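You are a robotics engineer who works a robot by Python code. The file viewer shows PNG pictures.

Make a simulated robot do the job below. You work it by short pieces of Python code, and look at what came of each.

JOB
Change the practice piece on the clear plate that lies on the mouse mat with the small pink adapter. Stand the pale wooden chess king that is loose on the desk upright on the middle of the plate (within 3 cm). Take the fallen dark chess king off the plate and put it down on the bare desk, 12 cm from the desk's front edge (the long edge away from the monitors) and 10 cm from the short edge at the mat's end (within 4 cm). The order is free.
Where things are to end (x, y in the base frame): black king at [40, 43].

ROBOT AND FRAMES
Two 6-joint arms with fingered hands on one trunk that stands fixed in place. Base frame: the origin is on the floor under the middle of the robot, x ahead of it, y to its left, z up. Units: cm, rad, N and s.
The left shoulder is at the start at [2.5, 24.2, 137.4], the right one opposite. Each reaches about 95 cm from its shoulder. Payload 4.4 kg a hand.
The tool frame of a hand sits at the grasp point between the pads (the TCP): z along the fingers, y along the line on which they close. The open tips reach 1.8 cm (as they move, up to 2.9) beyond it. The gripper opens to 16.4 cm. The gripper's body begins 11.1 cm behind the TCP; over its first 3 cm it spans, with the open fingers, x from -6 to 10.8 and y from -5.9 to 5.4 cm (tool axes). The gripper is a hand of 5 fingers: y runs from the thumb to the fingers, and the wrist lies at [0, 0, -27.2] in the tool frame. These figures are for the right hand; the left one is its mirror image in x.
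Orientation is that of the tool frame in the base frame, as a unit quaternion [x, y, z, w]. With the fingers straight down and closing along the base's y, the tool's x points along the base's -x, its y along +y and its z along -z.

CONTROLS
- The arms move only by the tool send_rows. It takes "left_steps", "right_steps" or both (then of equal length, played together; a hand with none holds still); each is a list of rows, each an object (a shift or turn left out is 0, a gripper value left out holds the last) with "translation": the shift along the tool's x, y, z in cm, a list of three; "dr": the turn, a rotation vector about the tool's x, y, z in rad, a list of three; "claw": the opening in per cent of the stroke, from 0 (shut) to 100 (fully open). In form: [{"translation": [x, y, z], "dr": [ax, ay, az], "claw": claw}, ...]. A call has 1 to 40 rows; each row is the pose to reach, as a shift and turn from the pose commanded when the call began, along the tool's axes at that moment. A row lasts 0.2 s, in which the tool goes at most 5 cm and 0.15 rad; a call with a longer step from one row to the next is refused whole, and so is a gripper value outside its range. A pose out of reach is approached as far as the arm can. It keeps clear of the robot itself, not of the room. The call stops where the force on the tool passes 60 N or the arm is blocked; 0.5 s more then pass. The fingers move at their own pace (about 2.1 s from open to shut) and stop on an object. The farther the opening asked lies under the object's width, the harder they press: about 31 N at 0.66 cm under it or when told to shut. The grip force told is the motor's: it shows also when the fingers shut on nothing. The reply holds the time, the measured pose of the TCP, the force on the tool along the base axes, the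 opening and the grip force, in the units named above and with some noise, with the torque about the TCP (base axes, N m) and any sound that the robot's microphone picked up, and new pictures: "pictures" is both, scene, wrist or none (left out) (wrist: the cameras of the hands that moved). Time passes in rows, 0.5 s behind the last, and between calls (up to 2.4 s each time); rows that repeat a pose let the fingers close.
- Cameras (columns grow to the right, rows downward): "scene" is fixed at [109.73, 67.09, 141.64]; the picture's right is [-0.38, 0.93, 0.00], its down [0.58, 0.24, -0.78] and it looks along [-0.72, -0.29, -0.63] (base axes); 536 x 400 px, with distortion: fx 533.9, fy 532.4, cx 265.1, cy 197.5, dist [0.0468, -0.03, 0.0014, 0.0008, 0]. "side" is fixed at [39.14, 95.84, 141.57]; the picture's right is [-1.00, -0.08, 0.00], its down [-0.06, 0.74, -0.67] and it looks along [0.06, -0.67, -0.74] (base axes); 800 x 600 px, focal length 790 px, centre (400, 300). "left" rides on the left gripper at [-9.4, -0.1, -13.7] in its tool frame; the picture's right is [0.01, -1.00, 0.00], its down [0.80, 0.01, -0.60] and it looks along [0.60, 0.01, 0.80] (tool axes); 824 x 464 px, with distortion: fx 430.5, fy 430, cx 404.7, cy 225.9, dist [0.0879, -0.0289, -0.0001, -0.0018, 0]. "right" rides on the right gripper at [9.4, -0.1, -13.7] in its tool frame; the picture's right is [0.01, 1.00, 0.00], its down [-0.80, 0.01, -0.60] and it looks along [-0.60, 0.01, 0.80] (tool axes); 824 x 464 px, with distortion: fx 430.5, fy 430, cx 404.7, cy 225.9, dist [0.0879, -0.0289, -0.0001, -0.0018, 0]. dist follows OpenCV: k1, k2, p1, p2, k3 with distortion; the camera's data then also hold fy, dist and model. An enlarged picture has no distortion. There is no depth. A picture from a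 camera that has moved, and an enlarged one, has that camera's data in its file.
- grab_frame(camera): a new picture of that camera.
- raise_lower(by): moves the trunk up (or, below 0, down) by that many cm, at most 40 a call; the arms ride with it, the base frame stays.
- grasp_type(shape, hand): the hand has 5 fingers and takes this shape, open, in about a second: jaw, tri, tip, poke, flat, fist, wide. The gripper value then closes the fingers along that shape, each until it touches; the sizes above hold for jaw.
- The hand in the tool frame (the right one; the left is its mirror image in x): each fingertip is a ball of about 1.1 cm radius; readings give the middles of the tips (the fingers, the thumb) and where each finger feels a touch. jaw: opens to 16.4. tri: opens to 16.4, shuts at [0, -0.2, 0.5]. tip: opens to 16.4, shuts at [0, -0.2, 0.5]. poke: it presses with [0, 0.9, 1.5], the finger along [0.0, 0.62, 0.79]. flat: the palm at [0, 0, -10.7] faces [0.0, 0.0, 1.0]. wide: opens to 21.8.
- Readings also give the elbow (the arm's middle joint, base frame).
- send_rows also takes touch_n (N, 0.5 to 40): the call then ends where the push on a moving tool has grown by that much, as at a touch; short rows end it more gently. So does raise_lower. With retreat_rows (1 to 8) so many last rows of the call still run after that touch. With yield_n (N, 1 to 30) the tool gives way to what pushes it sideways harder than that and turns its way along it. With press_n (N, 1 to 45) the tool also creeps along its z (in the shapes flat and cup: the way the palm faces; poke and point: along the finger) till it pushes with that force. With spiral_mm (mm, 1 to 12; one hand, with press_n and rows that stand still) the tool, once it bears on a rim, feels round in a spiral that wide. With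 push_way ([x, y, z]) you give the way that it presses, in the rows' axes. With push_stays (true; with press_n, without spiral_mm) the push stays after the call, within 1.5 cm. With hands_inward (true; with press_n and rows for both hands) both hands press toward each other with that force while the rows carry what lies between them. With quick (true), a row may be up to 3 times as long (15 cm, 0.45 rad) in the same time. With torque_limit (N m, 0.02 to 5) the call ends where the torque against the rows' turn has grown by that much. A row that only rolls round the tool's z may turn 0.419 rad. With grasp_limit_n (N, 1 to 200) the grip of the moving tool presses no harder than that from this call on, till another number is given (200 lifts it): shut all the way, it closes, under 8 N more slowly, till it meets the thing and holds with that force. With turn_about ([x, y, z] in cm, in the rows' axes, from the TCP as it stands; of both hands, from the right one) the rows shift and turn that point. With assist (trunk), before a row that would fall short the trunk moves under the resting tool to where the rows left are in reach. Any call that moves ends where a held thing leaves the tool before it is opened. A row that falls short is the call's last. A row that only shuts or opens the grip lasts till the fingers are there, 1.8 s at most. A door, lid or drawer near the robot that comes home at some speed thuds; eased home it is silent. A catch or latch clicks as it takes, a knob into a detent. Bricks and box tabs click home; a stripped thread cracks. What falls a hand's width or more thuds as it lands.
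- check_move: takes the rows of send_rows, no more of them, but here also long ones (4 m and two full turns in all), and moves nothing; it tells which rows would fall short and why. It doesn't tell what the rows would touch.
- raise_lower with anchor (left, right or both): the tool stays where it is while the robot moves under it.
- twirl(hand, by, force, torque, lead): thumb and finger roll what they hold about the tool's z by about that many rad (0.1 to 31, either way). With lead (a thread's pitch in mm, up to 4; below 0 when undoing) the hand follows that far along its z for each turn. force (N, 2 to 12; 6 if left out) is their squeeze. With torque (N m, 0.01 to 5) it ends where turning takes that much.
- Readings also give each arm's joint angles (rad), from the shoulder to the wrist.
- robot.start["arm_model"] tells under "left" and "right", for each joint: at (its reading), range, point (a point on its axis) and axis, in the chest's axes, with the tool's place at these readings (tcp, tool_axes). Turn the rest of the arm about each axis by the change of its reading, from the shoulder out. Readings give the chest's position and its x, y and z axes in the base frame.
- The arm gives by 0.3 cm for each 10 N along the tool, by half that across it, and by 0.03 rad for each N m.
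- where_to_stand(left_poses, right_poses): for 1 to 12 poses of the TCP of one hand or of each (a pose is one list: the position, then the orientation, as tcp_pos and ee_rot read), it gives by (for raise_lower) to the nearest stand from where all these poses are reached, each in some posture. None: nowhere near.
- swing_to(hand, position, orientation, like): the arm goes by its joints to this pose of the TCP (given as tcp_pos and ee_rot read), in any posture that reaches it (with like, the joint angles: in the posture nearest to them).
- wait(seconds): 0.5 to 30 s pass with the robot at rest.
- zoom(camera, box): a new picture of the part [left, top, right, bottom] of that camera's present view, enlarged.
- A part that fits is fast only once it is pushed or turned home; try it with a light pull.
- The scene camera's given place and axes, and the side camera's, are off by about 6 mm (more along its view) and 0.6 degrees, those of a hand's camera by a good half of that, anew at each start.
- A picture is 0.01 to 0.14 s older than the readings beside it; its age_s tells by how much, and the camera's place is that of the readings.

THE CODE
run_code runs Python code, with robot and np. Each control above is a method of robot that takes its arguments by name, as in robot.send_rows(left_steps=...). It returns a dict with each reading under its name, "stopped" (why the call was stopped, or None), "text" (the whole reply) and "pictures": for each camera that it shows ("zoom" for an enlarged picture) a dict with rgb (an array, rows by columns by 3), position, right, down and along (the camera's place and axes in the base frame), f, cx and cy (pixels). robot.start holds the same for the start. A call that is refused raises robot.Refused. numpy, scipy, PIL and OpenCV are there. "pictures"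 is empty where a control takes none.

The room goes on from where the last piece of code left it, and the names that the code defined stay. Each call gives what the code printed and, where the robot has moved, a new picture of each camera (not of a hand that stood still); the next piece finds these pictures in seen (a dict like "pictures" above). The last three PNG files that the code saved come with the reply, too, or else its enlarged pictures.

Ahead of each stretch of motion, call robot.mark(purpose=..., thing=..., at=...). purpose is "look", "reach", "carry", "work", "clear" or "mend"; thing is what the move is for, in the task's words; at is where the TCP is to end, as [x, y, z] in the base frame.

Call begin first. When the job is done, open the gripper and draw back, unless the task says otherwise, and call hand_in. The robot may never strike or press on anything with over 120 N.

Request:
begin()

```text
The code runs in /workdir/runs/start0.
t: 0.0
left_tcp_pos: [42.47, 48.13, 100.15]
left_ee_rot: [0.0, 1.0, 0.0, -0.001]
left_force: [0.6, 0.6, 0.2]
left_ft_torque: [0.01, 0.0, 0.01]
left_grip_width: 16.4
left_gripper_force: 0.1
left_shape: jaw
left_fingertips: [[-4.25, 9.4, 0.55], [-1.41, 9.39, 0.57], [1.37, 9.19, 0.61], [4.27, 9.31, 0.55], [-0.07, -9.69, 0.3]]
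left_joint angles: [0.194, 1.004, 0.0, 1.817, 1.058, -1.876, 1.845]
left_elbow: [10.9, 53.68, 119.41]
right_tcp_pos: [67.35, 1.48, 106.91]
right_ee_rot: [0.001, 1.0, -0.001, -0.001]
right_force: [0.9, 0.3, 0.0]
right_ft_torque: [0.03, 0.03, 0.03]
right_grip_width: 16.36
right_gripper_force: 0.0
right_shape: jaw
right_fingertips: [[4.32, 9.31, 0.71], [1.36, 9.25, 0.73], [-1.41, 9.24, 0.74], [-4.36, 9.32, 0.66], [-0.02, -9.59, 0.38]]
right_joint angles: [1.342, -0.093, 0.0, 0.552, 0.194, -1.785, -1.136]
right_elbow: [36.66, -12.07, 130.37]
trunk travel left (down, up): [-62.5, 11.7]
chest position: [0.95, 0.46, 137.24]
chest axes: [[1.0, 0.0002, -0.0095], [-0.0002, 1.0, -0.0039], [0.0095, 0.0039, 0.9999]]
at 0 s; pictures: scene, right, left, side
```

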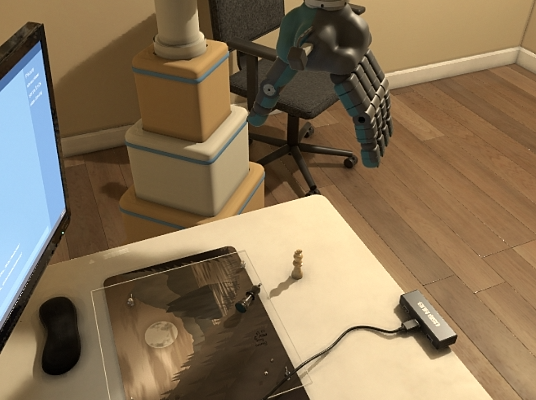

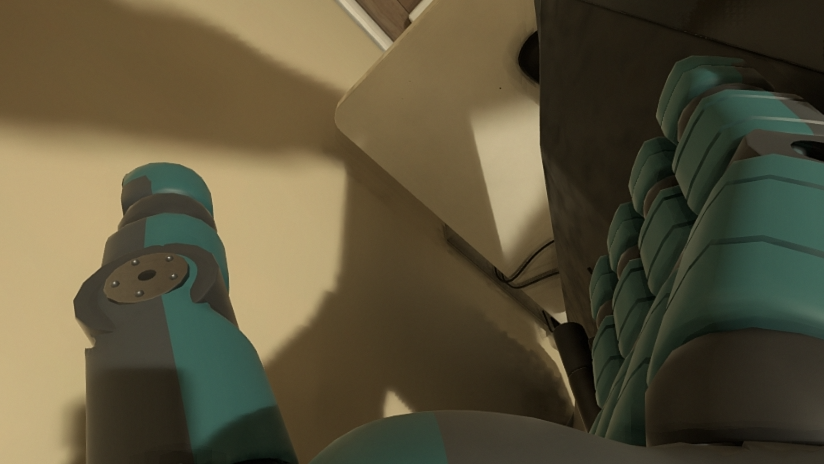

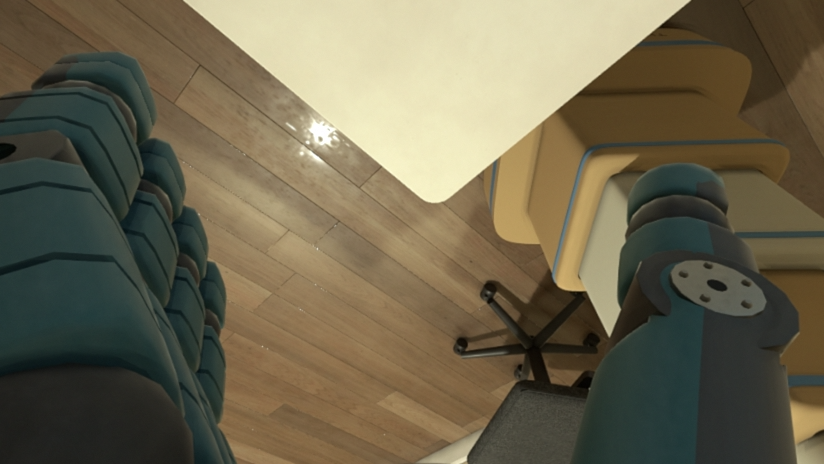

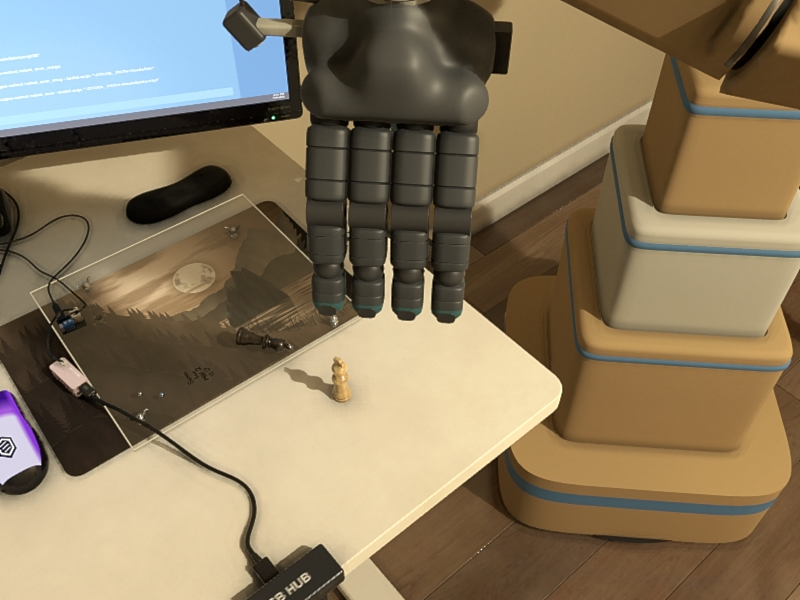

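```python
import json
print(robot.start.keys())
for k,v in robot.start['pictures'].items():
    print(k,{a:(b if a!='rgb' else b.shape) for a,b in v.items()})
print(robot.start['arm_model'])
z1=robot.zoom(camera='side',box=[220,300,380,420])
z2=robot.zoom(camera='scene',box=[220,235,330,325])
z3=robot.zoom(camera='side',box=[0,170,400,470])
```

```text
dict_keys(['stopped', 'text', 't', 'left_tcp_pos', 'left_ee_rot', 'left_force', 'left_ft_torque', 'left_grip_width', 'left_gripper_force', 'left_shape', 'left_fingertips', 'left_joint angles', 'left_elbow', 'right_tcp_pos', 'right_ee_rot', 'right_force', 'right_ft_torque', 'right_grip_width', 'right_gripper_force', 'right_shape', 'right_fingertips', 'right_joint angles', 'right_elbow', 'trunk travel left (down, up)', 'chest position', 'chest axes', 'pictures', 'arm_model'])
scene {'position': array([109.73,  67.09, 141.64]), 'right': array([-0.377 ,  0.9262,  0.    ]), 'down': array([ 0.5832,  0.2374, -0.7769]), 'along': array([-0.7195, -0.2929, -0.6297]), 'f': 533.9, 'cx': 265.1, 'cy': 197.5, 'fy': 532.4, 'dist': array([ 0.0468, -0.03  ,  0.0014,  0.0008,  0.    ]), 'model': 'radial', 'age_s': 0.099, 'rgb': (400, 536, 3)}
right {'position': array([ 57.87,   1.39, 120.79]), 'right': array([-0.0108,  0.9999, -0.002 ]), 'down': array([0.8024, 0.0098, 0.5968]), 'along': array([ 0.5968,  0.0048, -0.8025]), 'f': 430.5, 'cx': 404.7, 'cy': 225.9, 'fy': 430.0, 'dist': array([ 0.0879, -0.0289, -0.0001, -0.0018,  0.    ]), 'model': 'radial', 'age_s': 0.035, 'rgb': (464, 824, 3)}
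left {'position': array([ 51.92,  48.  , 113.64]), 'right': array([-0.0125, -0.9999,  0.0029]), 'down': array([-0.7994,  0.0117,  0.6006]), 'along': array([-0.6006,  0.0051, -0.7994]), 'f': 430.5, 'cx': 404.7, 'cy': 225.9, 'fy': 430.0, 'dist': array([ 0.0879, -0.0289, -0.0001, -0.0018,  0.    ]), 'model': 'radial', 'age_s': 0.027, 'rgb': (464, 824, 3)}
side {'position': array([ 39.14,  95.84, 141.57]), 'right': array([-0.9964, -0.0844,  0.    ]), 'down': array([-0.0624,  0.7364, -0.6737]), 'along': array([ 0.0569, -0.6713, -0.739 ]), 'f': 789.6, 'cx': 400.0, 'cy': 300.0, 'age_s': 0.109, 'rgb': (600, 800, 3)}
{'left': {'at': [0.1946, 1.00304, 0.0, 1.81689, 1.05802, -1.87623, 1.84551], 'range': [[-1.15192, 2.96706], [-0.40143, 2.56563], [0.0, 0.0], [0.03491, 2.51327], [-2.86234, 2.86234], [-2.00713, 2.00713], [-3.00197, 3.00197]], 'point': [[1.09, 16.51, 0.18], [1.5, 23.69, 0.25], [3.1, 32.61, -5.27], [9.86, 53.25, -17.54], [20.59, 52.99, -15.7], [40.87, 47.2, -8.77], [40.94, 47.23, -14.27]], 'axis': [[0.002, -0.9542, -0.2992], [0.9799, -0.0579, 0.191], [0.0, 0.0, 0.0], [0.1305, -0.5381, -0.8327], [-0.9136, 0.261, -0.3119], [-0.2716, -0.9624, -0.0098], [-0.014, -0.0063, 0.9999]], 'slides': [False, False, False, False, False, False, False], 'tcp': [41.25, 47.37, -35.97], 'tool_axes': [[-0.9999, 0.0005, -0.014], [0.0004, 1.0, 0.0063], [0.014, 0.0063, -0.9999]]}, 'right': {'at': [1.34146, -0.0932, 0.0, 0.55152, 0.19426, -1.78477, -1.13603], 'range': [[-1.15192, 2.96706], [-0.40143, 2.56563], [0.0, 0.0], [0.03491, 2.51327], [-2.86234, 2.86234], [-2.00713, 2.00713], [-3.00197, 3.00197]], 'point': [[1.09, -17.58, 0.05], [3.15, -24.29, 1.6], [12.71, -21.06, -1.65], [35.71, -12.63, -6.36], [45.82, -8.61, -6.93], [65.44, 0.46, -1.88], [65.51, 0.49, -7.38]], 'axis': [[-0.0019, -0.9565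, 0.2918], [-0.2212, -0.2842, -0.9329], [0.0, 0.0, 0.0], [0.3718, -0.9089, 0.1887], [0.8838, 0.4088, 0.2276], [0.4196, -0.9077, 0.0007], [0.0145, 0.0059, -0.9999]], 'slides': [False, False, False, False, False, False, False], 'tcp': [65.83, 0.62, -29.08], 'tool_axes': [[-0.9999, 0.0018, -0.0145], [0.0017, 1.0, 0.0059], [0.0145, 0.0059, -0.9999]]}}
at 0 s; pictures: 002_zoom.png, 003_zoom.png, 004_zoom.png
```

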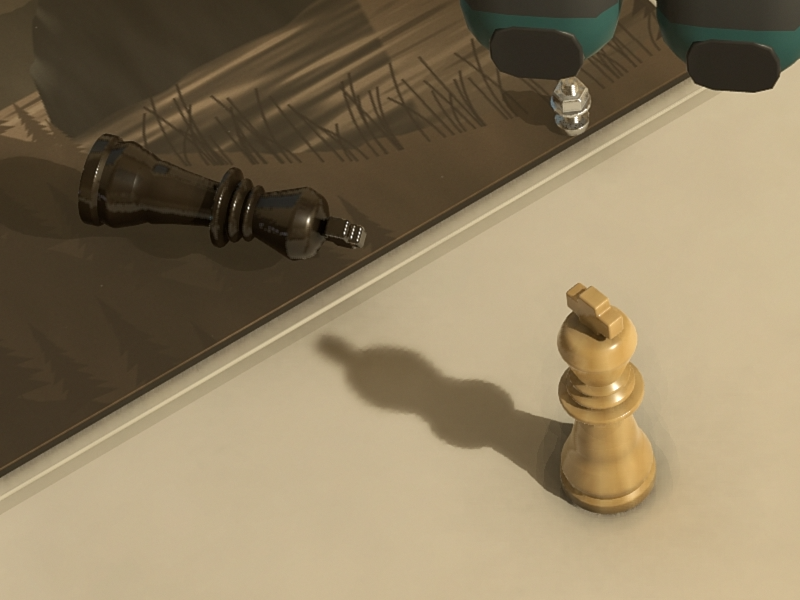

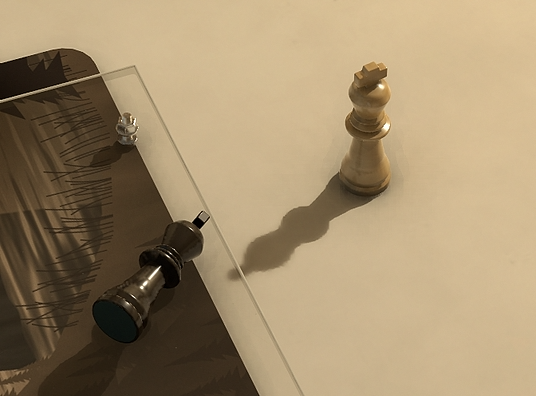

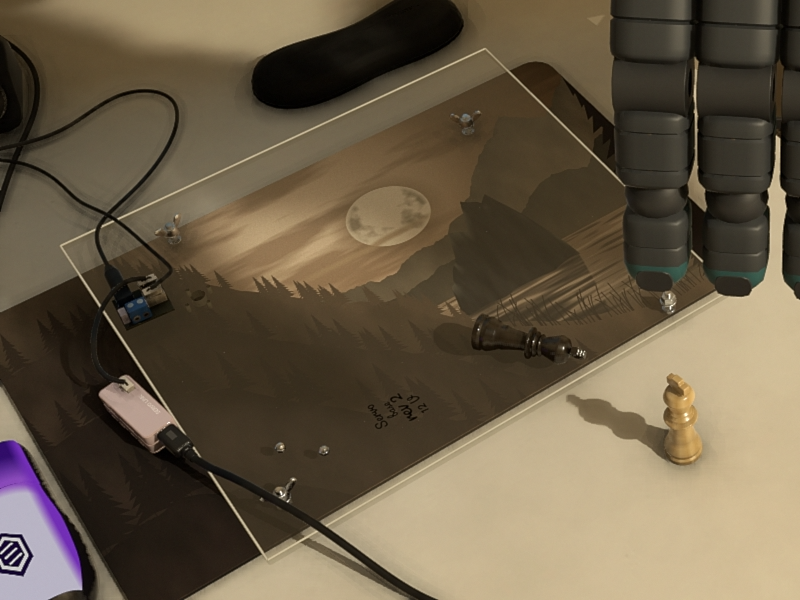

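```python
import cv2
from PIL import Image
from scipy.spatial.transform import Rotation as R
np.set_printoptions(precision=2,suppress=True)
def ray(p,u,v):
    f=p['f'];fy=p.get('fy',f)
    if p.get('dist') is not None:
        K=np.array([[f,0,p['cx']],[0,fy,p['cy']],[0,0,1]])
        x,y=cv2.undistortPoints(np.array([[[u,v]]],float),K,np.array(p['dist']))[0,0]
    else: x,y=(u-p['cx'])/f,(v-p['cy'])/fy
    d=x*np.array(p['right'])+y*np.array(p['down'])+np.array(p['along'])
    return np.array(p['position']),d/np.linalg.norm(d)
def onz(p,u,v,z):
    o,d=ray(p,u,v);return o+d*(z-o[2])/d[2]
def tri(*obs):
    A=np.zeros((3,3));b=np.zeros(3);rs=[ray(*o) for o in obs]
    for o,d in rs:
        M=np.eye(3)-np.outer(d,d);A+=M;b+=M@o
    X=np.linalg.solve(A,b)
    return X,[float(np.round(np.linalg.norm(np.cross(X-o,d)),2)) for o,d in rs]
def proj(p,X):
    X=np.array(X,float)-p['position'];c=np.array([X@p['right'],X@p['down'],X@p['along']])
    f=p['f'];fy=p.get('fy',f)
    K=np.array([[f,0,p['cx']],[0,fy,p['cy']],[0,0,1]])
    d=np.array(p['dist']) if p.get('dist') is not None else np.zeros(5)
    return cv2.projectPoints(c[None],np.zeros(3),np.zeros(3),K,d)[0][0,0]
Z1=z1['pictures']['zoom'];Z2=z2['pictures']['zoom'];Z3=z3['pictures']['zoom']
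print({a:b for a,b in Z1.items() if a!='rgb'})
print({a:b for a,b in Z2.items() if a!='rgb'})
S=robot.start['pictures']
print('pale top',tri((Z1,592,297),(Z2,371,67)))
print('pale base',tri((Z1,608,478),(Z2,365,178)))
print('dark cross',tri((Z1,362,236),(Z2,205,215)))
print('dark base',tri((Z1,92,180),(Z2,116,320)))
print('bolt',tri((Z1,571,100),(Z2,127,124)))
print('desk corner',tri((S['side'],562,390),(S['scene'],322,195),(S['left'],433,202)))
z4=robot.zoom(camera='scene',box=[70,230,330,400])
z5=robot.zoom(camera='side',box=[420,260,620,480])
z6=robot.zoom(camera='scene',box=[260,170,500,400])
```

```text
{'position': array([ 39.14,  95.84, 141.57]), 'right': array([-1.  , -0.08,  0.  ]), 'down': array([-0.06,  0.74, -0.67]), 'along': array([ 0.06, -0.67, -0.74]), 'f': 3947.9, 'cx': 900.0, 'cy': 0.0, 'age_s': 0.109}
{'position': array([109.73,  67.09, 141.64]), 'right': array([-0.38,  0.93,  0.  ]), 'down': array([ 0.58,  0.24, -0.78]), 'along': array([-0.72, -0.29, -0.63]), 'f': 2352.0, 'cx': 224.4, 'cy': -165.6, 'age_s': 0.099}
pale top (array([49.38, 48.3 , 79.62]), [0.22, 0.22])
pale base (array([49.39, 48.32, 73.54]), [0.2, 0.2])
dark cross (array([55.18, 43.96, 75.59]), [0.22, 0.22])
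dark base (array([61.19, 43.07, 75.86]), [0.16, 0.16])
bolt (array([51.39, 39.1 , 74.86]), [0.18, 0.18])
desk corner (array([25.85, 45.33, 73.36]), [0.36, 0.57, 0.78])
at 0 s; pictures: 005_zoom.png, 006_zoom.png, 007_zoom.png
```

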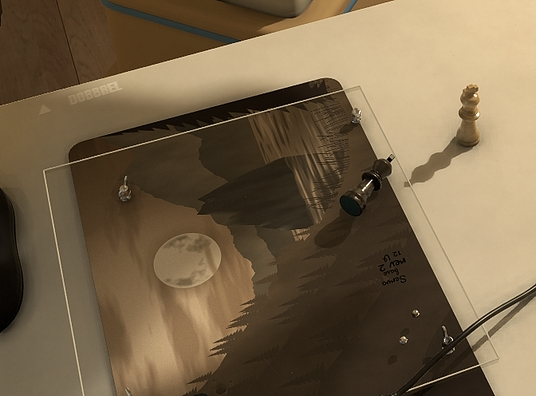

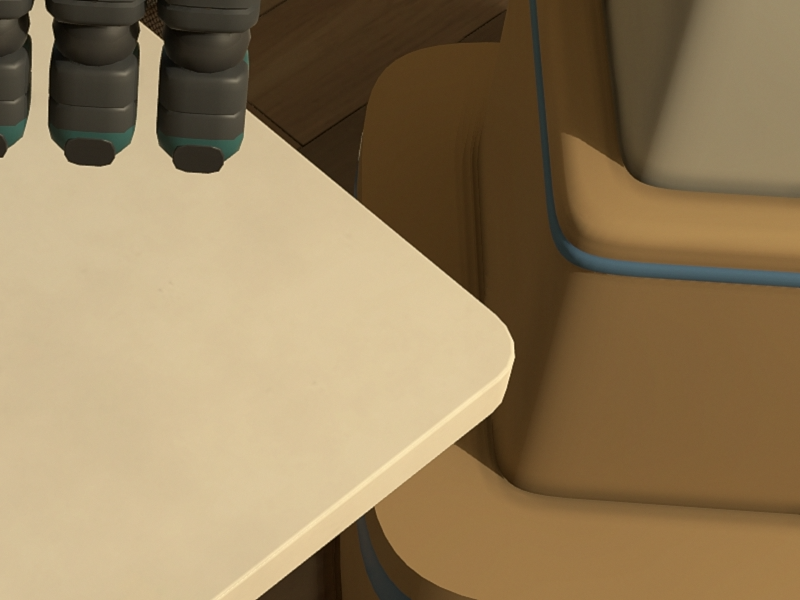

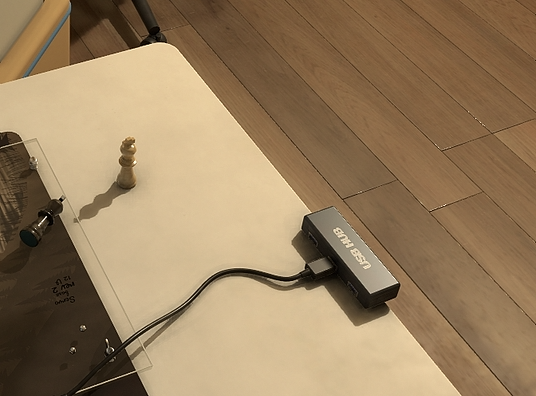

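```python
Z4=z4['pictures']['zoom'];Z5=z5['pictures']['zoom'];Z6=z6['pictures']['zoom']
A=tri((Z3,486,48),(Z4,44,169));C=tri((Z3,268,561),(Z4,499,359));print(A,C)
zp=(A[0][2]+C[0][2])/2
print('B',onz(Z4,360,86,zp),onz(Z2,134,66,zp),'D',onz(Z3,61,245,zp))
print('mid',(A[0]+C[0])/2,(onz(Z2,134,66,zp)+onz(Z3,61,245,zp))/2)
print('screws',tri((Z3,280,447),(Z4,404,340)),tri((Z3,324,450),(Z4,415,313)))
print('moon',tri((Z3,388,216),(Z4,187,261)))
print('text',tri((Z3,390,400),(Z4,382,267)))
for z in (73.3,):
    print('front edge',onz(Z5,500,375,z),onz(Z5,215,597,z),onz(Z6,185,57,z),onz(Z6,455,392,z),onz(S['left'],410,192,z),onz(S['left'],186,0,z))
    print('short edge',onz(Z5,490,308,z),onz(Z5,250,110,z),onz(Z6,145,45,z),onz(Z6,0,84,z),onz(Z4,0,104,z),onz(S['left'],460,190,z),onz(S['left'],690,2,z))
za=robot.zoom(camera='side',box=[310,345,375,410])
zb=robot.zoom(camera='side',box=[225,310,305,370])
zc=robot.zoom(camera='scene',box=[225,275,280,320])
```

```text
(array([66.23, 18.68, 74.87]), [0.22, 0.22]) (array([68.53, 57.28, 74.68]), [0.18, 0.18])
B [48.39 38.26 74.77] [48.41 38.2  74.77] D [86.9  37.59 74.77]
mid [67.38 37.98 74.77] [67.65 37.9  74.77]
screws (array([69.83, 50.88, 75.08]), [0.19, 0.19]) (array([67.55, 50.8 , 75.02]), [0.17, 0.17])
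moon (array([69.06, 33.25, 73.96]), [0.22, 0.22])
text (array([64.97, 47.28, 75.06]), [0.07, 0.07])
front edge [26.81 46.26 73.3 ] [37.37 56.79 73.3 ] [28.3  48.21 73.3 ] [60.82 80.55 73.3 ] [26.3  47.61 73.3 ] [44.98 65.8  73.3 ]
short edge [27.04 43.04 73.3 ] [36.82 33.23 73.3 ] [27.95 43.19 73.3 ] [40.7  30.35 73.3 ] [60.72  9.84 73.3 ] [26.48 42.1  73.3 ] [44.22 24.57 73.3 ]
at 0 s; pictures: 008_zoom.png, 009_zoom.png, 010_zoom.png
```

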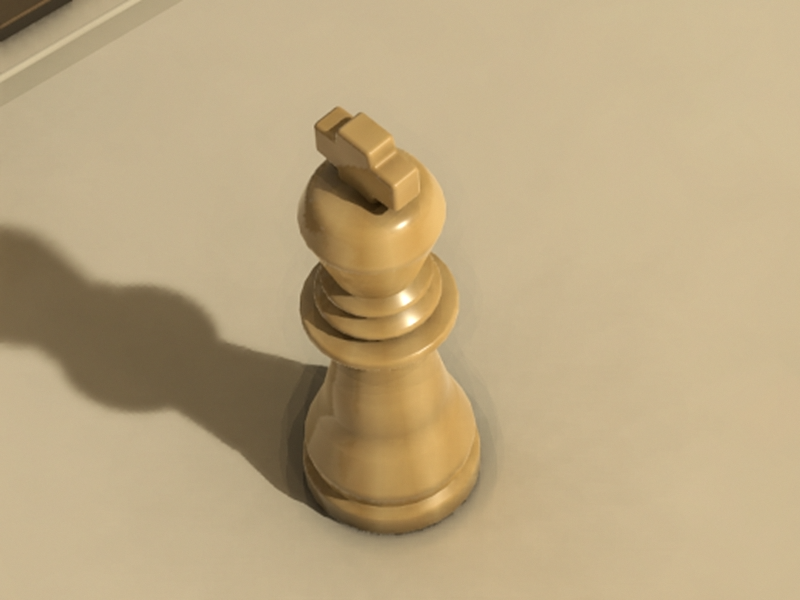

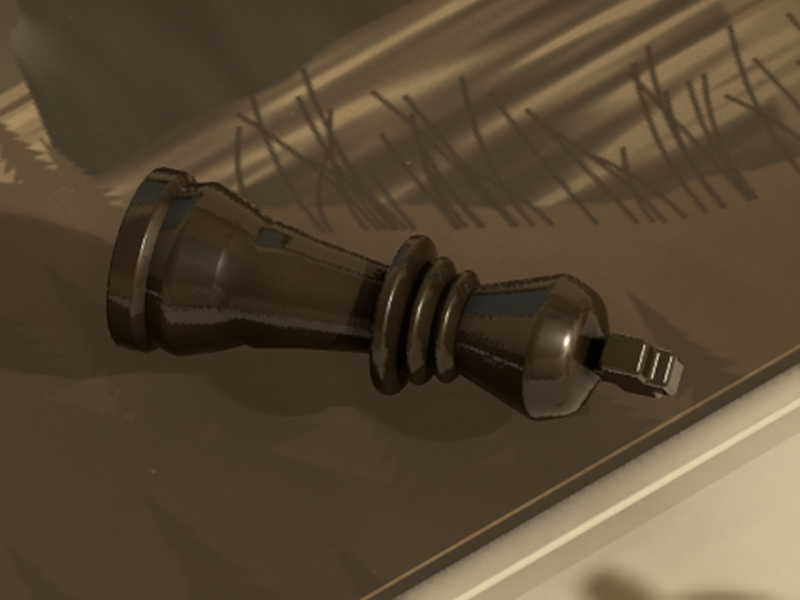

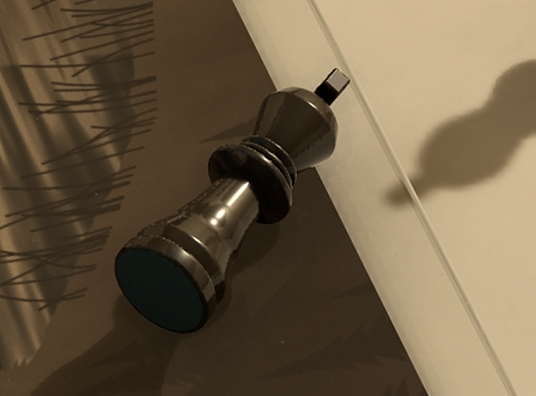

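```python
print('monitor bottom corner',tri((S['side'],301,114),(S['scene'],70,214)))
mb=tri((S['side'],301,114),(S['scene'],70,214))[0]
print('mon bottom other',onz(S['side'],0,160,mb[2]),onz(S['scene'],0,348,mb[2]))
o,d=ray(S['scene'],43,12)
for z in (105,110,115,120):print(z,o+d*(z-o[2])/d[2])
print('back bottom',onz(S['right'],537,0,mb[2]),onz(S['right'],541,150,mb[2]),onz(S['right'],566,320,mb[2]))
R0=R.from_quat([0,1,0,0])
def ori(yaw=0,tilt=0,roll=0):
    # yaw about base z, tilt: fingers forward (about closing axis), roll about tool x
    return R.from_euler('z',yaw,degrees=True)*R.from_euler('y',-tilt,degrees=True)*R0*R.from_euler('x',roll,degrees=True)
cmd={'p':np.array(robot.start['left_tcp_pos']),'R':R.from_quat(robot.start['left_ee_rot'])}
def row(p,Rw,claw=None,base=None):
    b=base or cmd
    r={'translation':[float(x) for x in b['R'].inv().apply(np.array(p)-b['p'])],'dr':[float(x) for x in (b['R'].inv()*Rw).as_rotvec()]}
    if claw is not None:r['claw']=float(claw)
    return r
for name,p,Rw in [('pale0',[49.4,48.3,77.8],ori()),('pale20',[49.4,48.3,77.8],ori(0,20)),('mid0',[67.5,38,79.3],ori()),('mid15',[67.5,38,79.3],ori(10,15)),('mid20',[67.5,38,79.3],ori(10,20)),('mid25',[67.5,38,79.3],ori(10,25)),('dark0',[58.5,43.5,76.7],ori(-8,0)),('dark10',[58.5,43.5,76.7],ori(-8,10)),('goal',[40,43,75.2],ori(-8,0))]:
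    r=robot.check_move(left_steps=[row(p,Rw)])
    w=robot.where_to_stand(left_poses=[list(map(float,list(p)+list(Rw.as_quat())))])
    print(name,r['text'],'|',w['text'])
```

```text
monitor bottom corner (array([59.03, 11.23, 82.84]), [0.11, 0.11])
mon bottom other [93.43 23.88 82.84] [83.9  19.75 82.84]
105 [ 32.07  -9.68 105.  ]
110 [ 42.67   0.8  110.  ]
115 [ 53.27  11.27 115.  ]
120 [ 63.87  21.75 120.  ]
back bottom [64.13 11.65 82.84] [76.82 14.64 82.84] [100.98  22.59  82.84]
pale0 every row is in reach
left fingertips at the last pose, as now bent (base frame): [[53.6, 57.5, 77.4], [50.7, 57.5, 77.4], [47.9, 57.5, 77.3], [45.0, 57.5, 77.3], [49.3, 38.5, 77.7]] | by: -20.0
pale20 every row is in reach
left fingertips at the last pose, as now bent (base frame): [[53.6, 57.5, 78.9], [50.8, 57.5, 77.9], [48.2, 57.5, 76.9], [45.5, 57.5, 75.9], [49.4, 38.5, 77.7]] | by: -10.0
mid0 left hand would fall short: row 1 (row 1: the arm is stretched; short by 5.1 cm and 0.0 rad; the last pose is in reach with the trunk moved by -10.0 cm; with assist the robot looks for a place from which the rows are in reach)
left fingertips at the last pose, as now bent (base frame): [[71.7, 47.2, 78.9], [68.8, 47.2, 78.9], [66.0, 47.2, 78.9], [63.1, 47.2, 78.9], [67.4, 28.2, 79.2]] | by: None
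mid15 every row is in reach
left fingertips at the last pose, as now bent (base frame): [[70.0, 47.8, 80.0], [67.3, 47.3, 79.3], [64.6, 46.8, 78.5], [61.9, 46.3, 77.8], [69.2, 28.3, 79.2]] | by: -30.0
mid20 every row is in reach
left fingertips at the last pose, as now bent (base frame): [[70.0, 47.8, 80.4], [67.3, 47.3, 79.4], [64.7, 46.8, 78.4], [62.0, 46.4, 77.4], [69.2, 28.3, 79.2]] | by: -30.0
mid25 every row is in reach
left fingertips at the last pose, as now bent (base frame): [[69.9, 47.7, 80.7], [67.3, 47.3, 79.5], [64.8, 46.8, 78.3], [62.2, 46.4, 77.1], [69.2, 28.3, 79.2]] | by: -30.0
dark0 every row is in reach
left fingertips at the last pose, as now bent (base frame): [[64.0, 52.0, 76.3], [61.1, 52.4, 76.3], [58.3, 52.8, 76.3], [55.5, 53.2, 76.3], [57.1, 33.8, 76.6]] | by: -20.0
dark10 every row is in reach
left fingertips at the last pose, as now bent (base frame): [[64.0, 52.0, 77.0], [61.2, 52.4, 76.5], [58.5, 52.8, 76.0], [55.6, 53.2, 75.5], [57.1, 33.8, 76.6]] | by: -30.0
goal every row is in reach
left fingertips at the last pose, as now bent (base frame): [[45.5, 51.5, 74.8], [42.6, 51.9, 74.8], [39.8, 52.3, 74.8], [37.0, 52.7, 74.8], [38.6, 33.3, 75.1]] | by: 0.0
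at 0 s; pictures: scene, side
```

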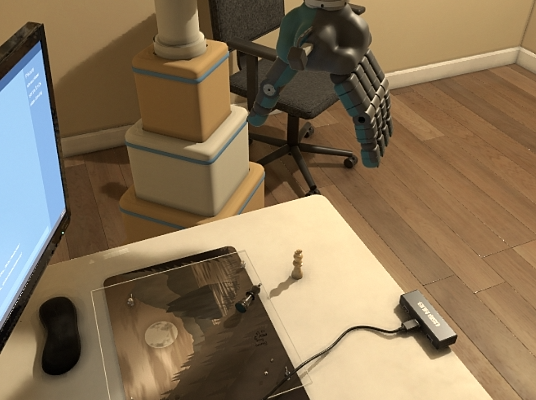

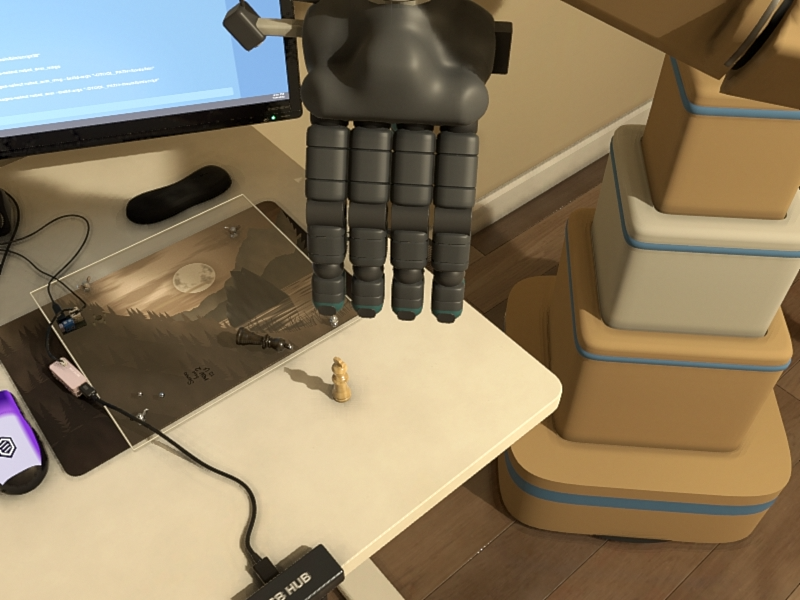

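```python
robot.mark(purpose='reach',thing='pale wooden chess king',at=[49.4,48.3,77.8])
r=robot.grasp_type(shape='tip',hand='left');print(r['text'])
```

```text
t: 0.9
left_tcp_pos: [42.55, 48.11, 100.14]
left_ee_rot: [0.0, 1.0, -0.001, -0.002]
left_force: [0.0, 0.3, -0.6]
left_ft_torque: [-0.03, 0.03, -0.02]
left_grip_width: 16.4
left_gripper_force: 0.1
left_shape: tip
left_fingertips: [[-4.25, 9.4, 0.55], [-1.41, 9.39, 0.57], [1.37, 9.19, 0.61], [4.27, 9.31, 0.55], [-0.07, -9.69, 0.3]]
left_joint angles: [0.195, 1.002, 0.0, 1.817, 1.058, -1.878, 1.845]
left_elbow: [10.92, 53.57, 119.04]
right_tcp_pos: [67.33, 1.42, 106.94]
right_ee_rot: [0.001, 1.0, -0.002, -0.002]
right_force: [-1.0, 0.4, -0.2]
right_ft_torque: [0.02, 0.0, 0.01]
right_grip_width: 16.36
right_gripper_force: 0.1
right_shape: jaw
right_fingertips: [[4.32, 9.31, 0.71], [1.36, 9.25, 0.73], [-1.41, 9.24, 0.74], [-4.36, 9.32, 0.66], [-0.02, -9.59, 0.38]]
right_joint angles: [1.347, -0.093, 0.0, 0.539, 0.195, -1.78, -1.136]
right_elbow: [36.77, -12.22, 131.1]
trunk travel left (down, up): [-62.5, 11.7]
chest position: [0.96, 0.45, 137.24]
chest axes: [[1.0, -0.0001, -0.0095], [0.0, 1.0, -0.0038], [0.0095, 0.0038, 0.9999]]
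at 1 s; pictures: scene, side
```

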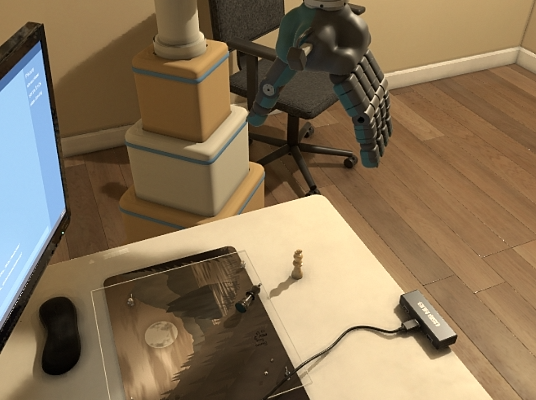

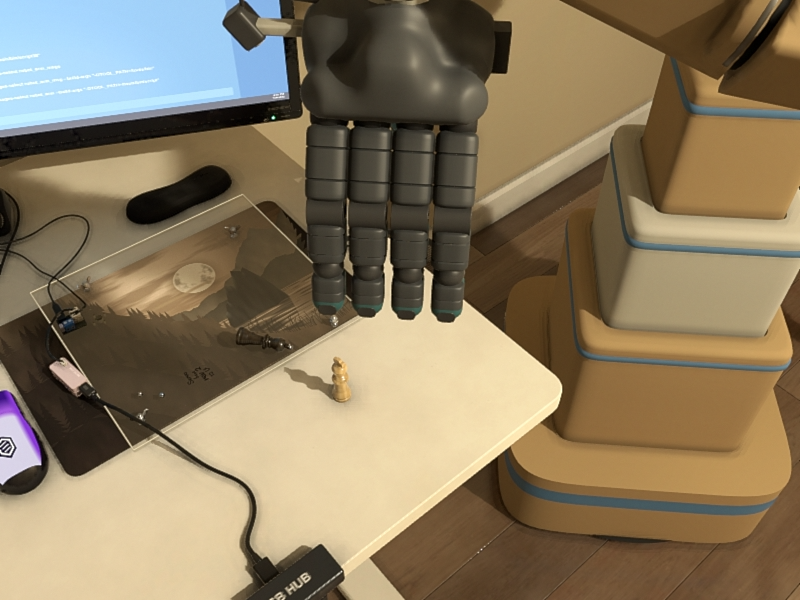

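```python
from scipy.spatial.transform import Slerp
from scipy.interpolate import CubicSpline, PchipInterpolator
cmd={'p':np.array([42.51,48.12,100.15]),'R':R.from_quat([0,1,-0.0005,-0.0015]),'claw':100.}
def plan(pts,Rw=None,n=10,claw=None,claw_span=(0,1),rot_span=(0,1),hold=0):
    P=np.array([cmd['p']]+[np.array(p,float) for p in pts])
    s=np.r_[0,np.cumsum(np.linalg.norm(np.diff(P,axis=0),axis=1))]
    if s[-1]<1e-6: f=lambda t:P[-1]
    else: f=PchipInterpolator(s/s[-1],P)
    Rw=Rw if Rw is not None else cmd['R']
    sl=Slerp([0,1],R.concatenate([cmd['R'],Rw]))
    rows=[]
    for i in range(1,n+1):
        t=i/n;e=t*t*(3-2*t)
        c=None
        if claw is not None:
            k=np.clip((t-claw_span[0])/(claw_span[1]-claw_span[0]),0,1);c=cmd['claw']+(claw-cmd['claw'])*k
        k=np.clip((e-rot_span[0])/(rot_span[1]-rot_span[0]),0,1)
        rows.append(row(f(e),sl(k),c))
    rows+= [dict(rows[-1]) for _ in range(hold)]
    return rows,P[-1],Rw
def show(r):
    for l in r['text'].split('\n'):
        if not l.startswith(('right_','chest','trunk')):print(l)
def go(pts,Rw=None,n=10,claw=None,claw_span=(0,1),rot_span=(0,1),hold=0,**kw):
    rows,p,Rw=plan(pts,Rw,n,claw,claw_span,rot_span,hold)
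    c=robot.check_move(left_steps=rows)
    if 'every row is in reach' not in c['text']:
        print(c['text']);raise Exception('reach')
    r=robot.send_rows(left_steps=rows,**kw)
    if r['stopped']:
        print('STOPPED',r['stopped']);cmd['p']=np.array(r['left_tcp_pos']);cmd['R']=R.from_quat(r['left_ee_rot'])
    else: cmd['p']=p;cmd['R']=Rw
    if claw is not None:cmd['claw']=claw
    show(r);return r
def tips(r):
    return np.array(r['left_tcp_pos'])+R.from_quat(r['left_ee_rot']).apply(np.array(r['left_fingertips']))
r=go([[48.0,48.3,86.0]],ori(0,15),n=9,claw=25,claw_span=(0,0.85))
print(tips(r))
```

```text
t: 3.9
left_tcp_pos: [47.85, 48.35, 86.19]
left_ee_rot: [0.002, 0.992, -0.001, 0.129]
left_force: [-0.3, -0.3, 0.1]
left_ft_torque: [0.02, 0.0, -0.03]
left_grip_width: 4.01
left_gripper_force: 0.1
left_shape: tip
left_fingertips: [[-4.33, 3.08, 0.6], [-1.43, 3.07, 0.63], [1.33, 3.06, 0.65], [4.22, 3.1, 0.58], [-0.01, -3.35, 0.3]]
left_joint angles: [0.072, 0.742, 0.0, 1.639, 0.728, -1.422, 1.635]
left_elbow: [7.73, 47.91, 111.41]
left joints allow a turn about the tool's z of: [4.538, -1.396]
[[52.2  51.41 86.71]
 [49.41 51.41 85.94]
 [46.74 51.41 85.22]
 [43.93 51.46 84.55]
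 [47.92 45.   85.91]]
at 4 s; pictures: scene, left, side
```

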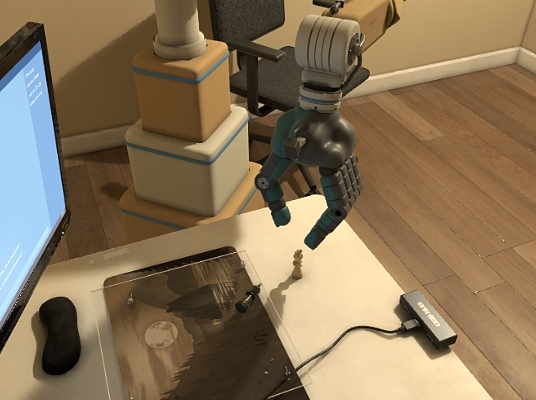

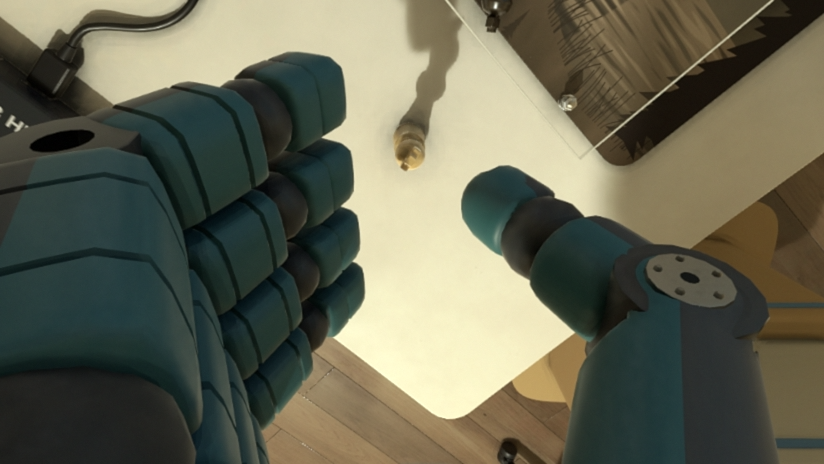

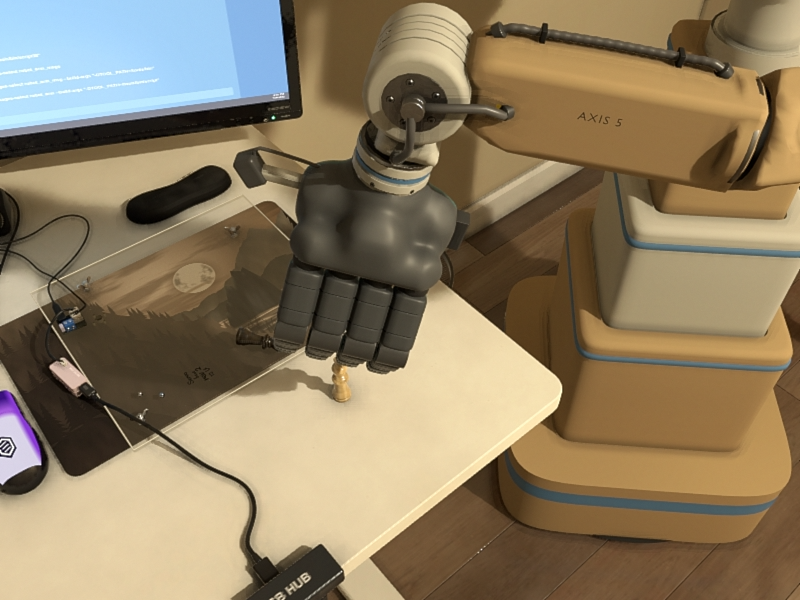

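```python
L1=seen['left'];print({a:b for a,b in L1.items() if a!='rgb'})
ze=robot.zoom(camera='left',box=[280,60,560,290])
zf=robot.zoom(camera='scene',box=[250,180,360,290])
zg=robot.zoom(camera='side',box=[260,290,430,420])
ZE=ze['pictures']['zoom'];ZF=zf['pictures']['zoom'];ZG=zg['pictures']['zoom']
T=tips(r)
for nm,Z in (('e',ZE),('f',ZF),('g',ZG)):
    im=np.ascontiguousarray(Z['rgb']).copy()
    for t in T:
        u,v=proj(Z,t);rad=Z['f']*1.1/((t-Z['position'])@Z['along'])
        cv2.circle(im,(int(u),int(v)),int(rad),(255,0,0),1)
    for X in ([49.39,48.31,73.4],[49.39,48.31,79.6]):
        u,v=proj(Z,X);cv2.drawMarker(im,(int(u),int(v)),(0,255,0),cv2.MARKER_CROSS,10,1)
    Image.fromarray(im).save(f'o_{nm}.png')
```

```text
{'position': array([ 53.6 ,  48.15, 101.78]), 'right': array([-0.02, -1.  , -0.  ]), 'down': array([-0.93,  0.01,  0.37]), 'along': array([-0.37,  0.01, -0.93]), 'f': 430.5, 'cx': 404.7, 'cy': 225.9, 'fy': 430.0, 'dist': array([ 0.09, -0.03, -0.  , -0.  ,  0.  ]), 'model': 'radial', 'age_s': 0.028}
at 4 s; pictures: o_e.png, o_f.png, o_g.png
```

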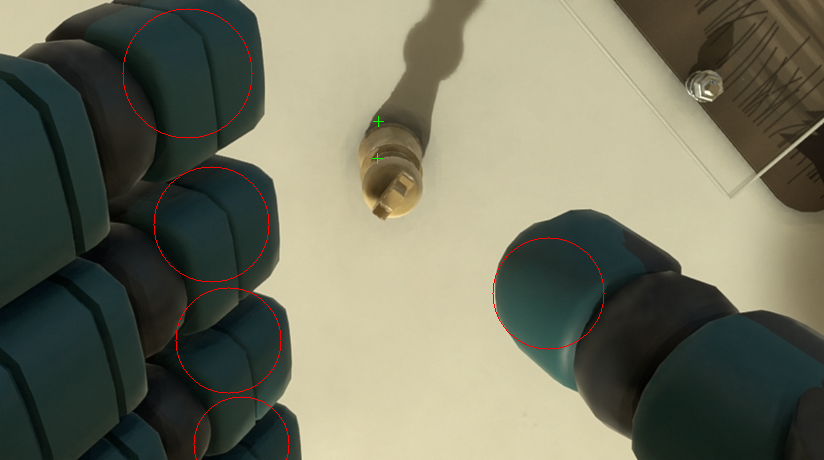

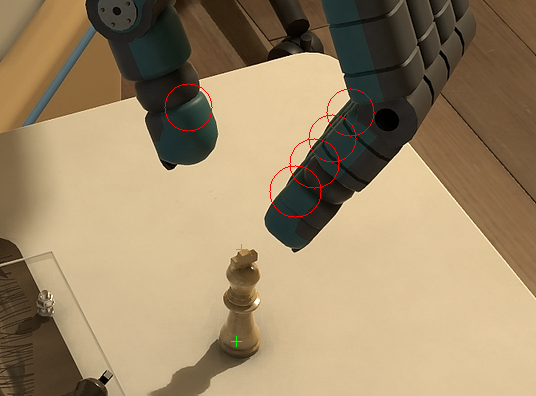

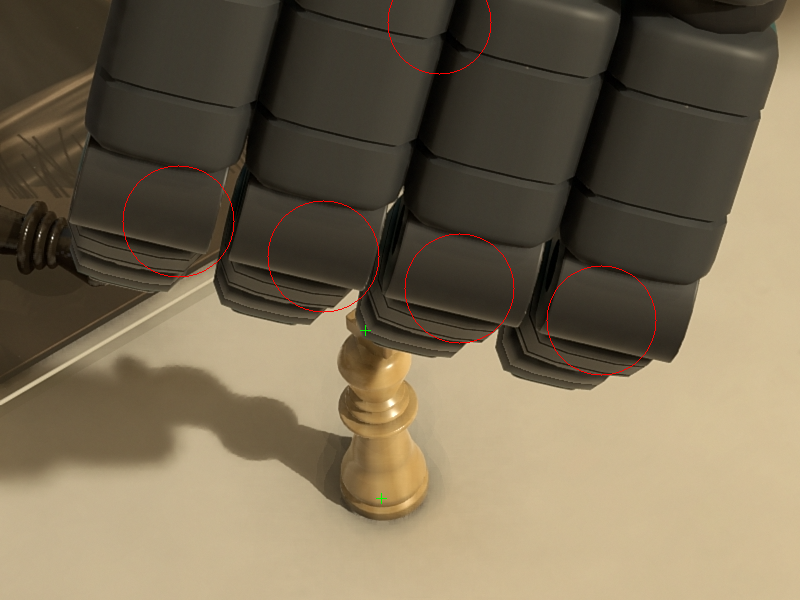

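```python
zh=robot.zoom(camera='left',box=[340,0,660,180]);ZH=zh['pictures']['zoom']
zi=robot.zoom(camera='left',box=[0,0,280,158]);ZI=zi['pictures']['zoom']
zj=robot.zoom(camera='scene',box=[330,270,470,375]);ZJ=zj['pictures']['zoom']
print(zj['text'][:600])
```

```text
3.78 times; it has an f, cx and cy of its own
at 4 s; pictures: 038_zoom.png, 039_zoom.png, 040_zoom.png
```

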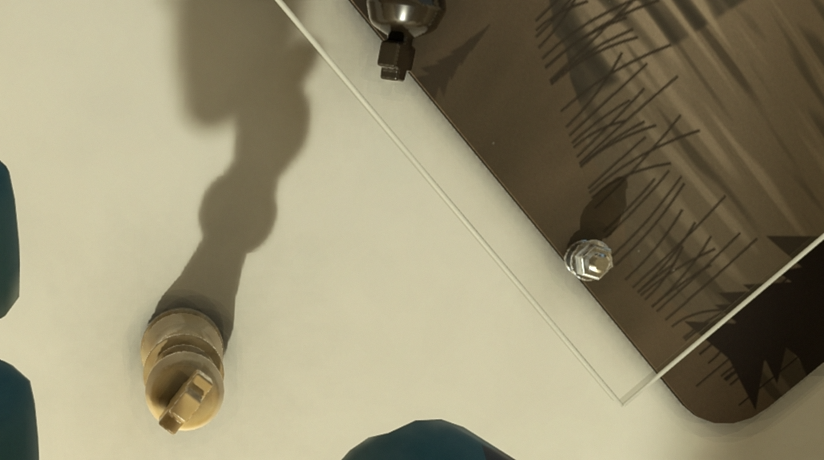

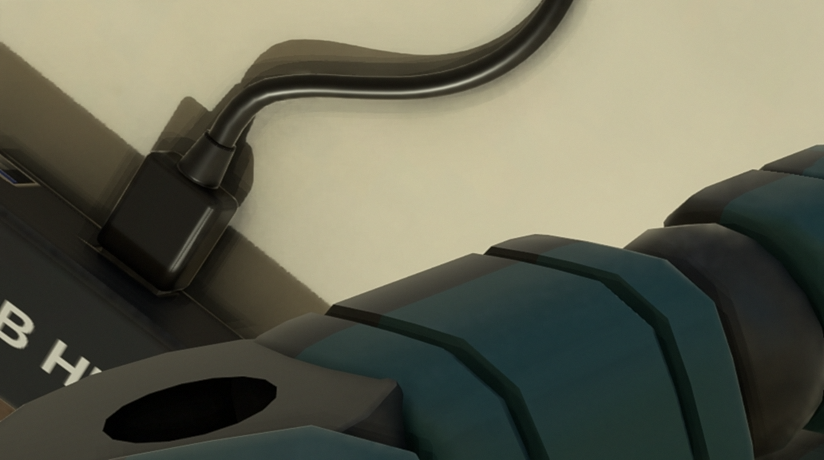

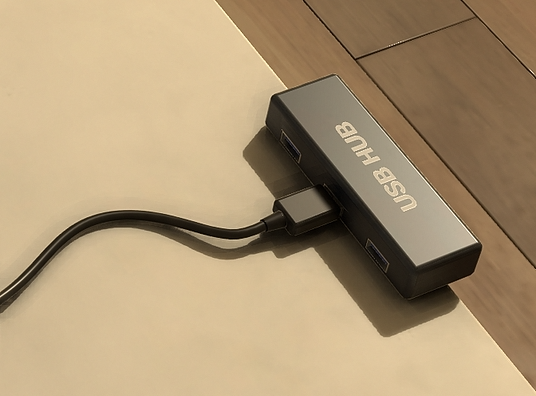

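```python
zk=robot.zoom(camera='scene',box=[235,130,395,250]);ZK=zk['pictures']['zoom']
zl=robot.zoom(camera='side',box=[200,500,360,600]);ZL=zl['pictures']['zoom']
im=np.ascontiguousarray(S['side']['rgb']).copy();im2=np.ascontiguousarray(S['scene']['rgb']).copy()
T0=tips(robot.start)
for I,Z in ((im,S['side']),(im2,S['scene'])):
    for t in list(T0)+[S['left']['position']]:
        u,v=proj(Z,t);rad=Z['f']*1.1/((t-Z['position'])@Z['along'])
        cv2.circle(I,(int(u),int(v)),int(rad),(255,0,0),1)
a=cv2.resize(im[0:350,200:520],None,fx=2,fy=2);b=cv2.resize(im2[0:175,230:410],None,fx=4,fy=4)
Image.fromarray(np.hstack([a,b])).save('o0.png')
Image.fromarray(ZK['rgb']).resize((1072,int(ZK['rgb'].shape[0]*2))).save('k.png');Image.fromarray(ZL['rgb']).save('l.png')
print(ZK['rgb'].shape)
```

```text
(396, 536, 3)
at 4 s; pictures: o0.png, k.png, l.png
```

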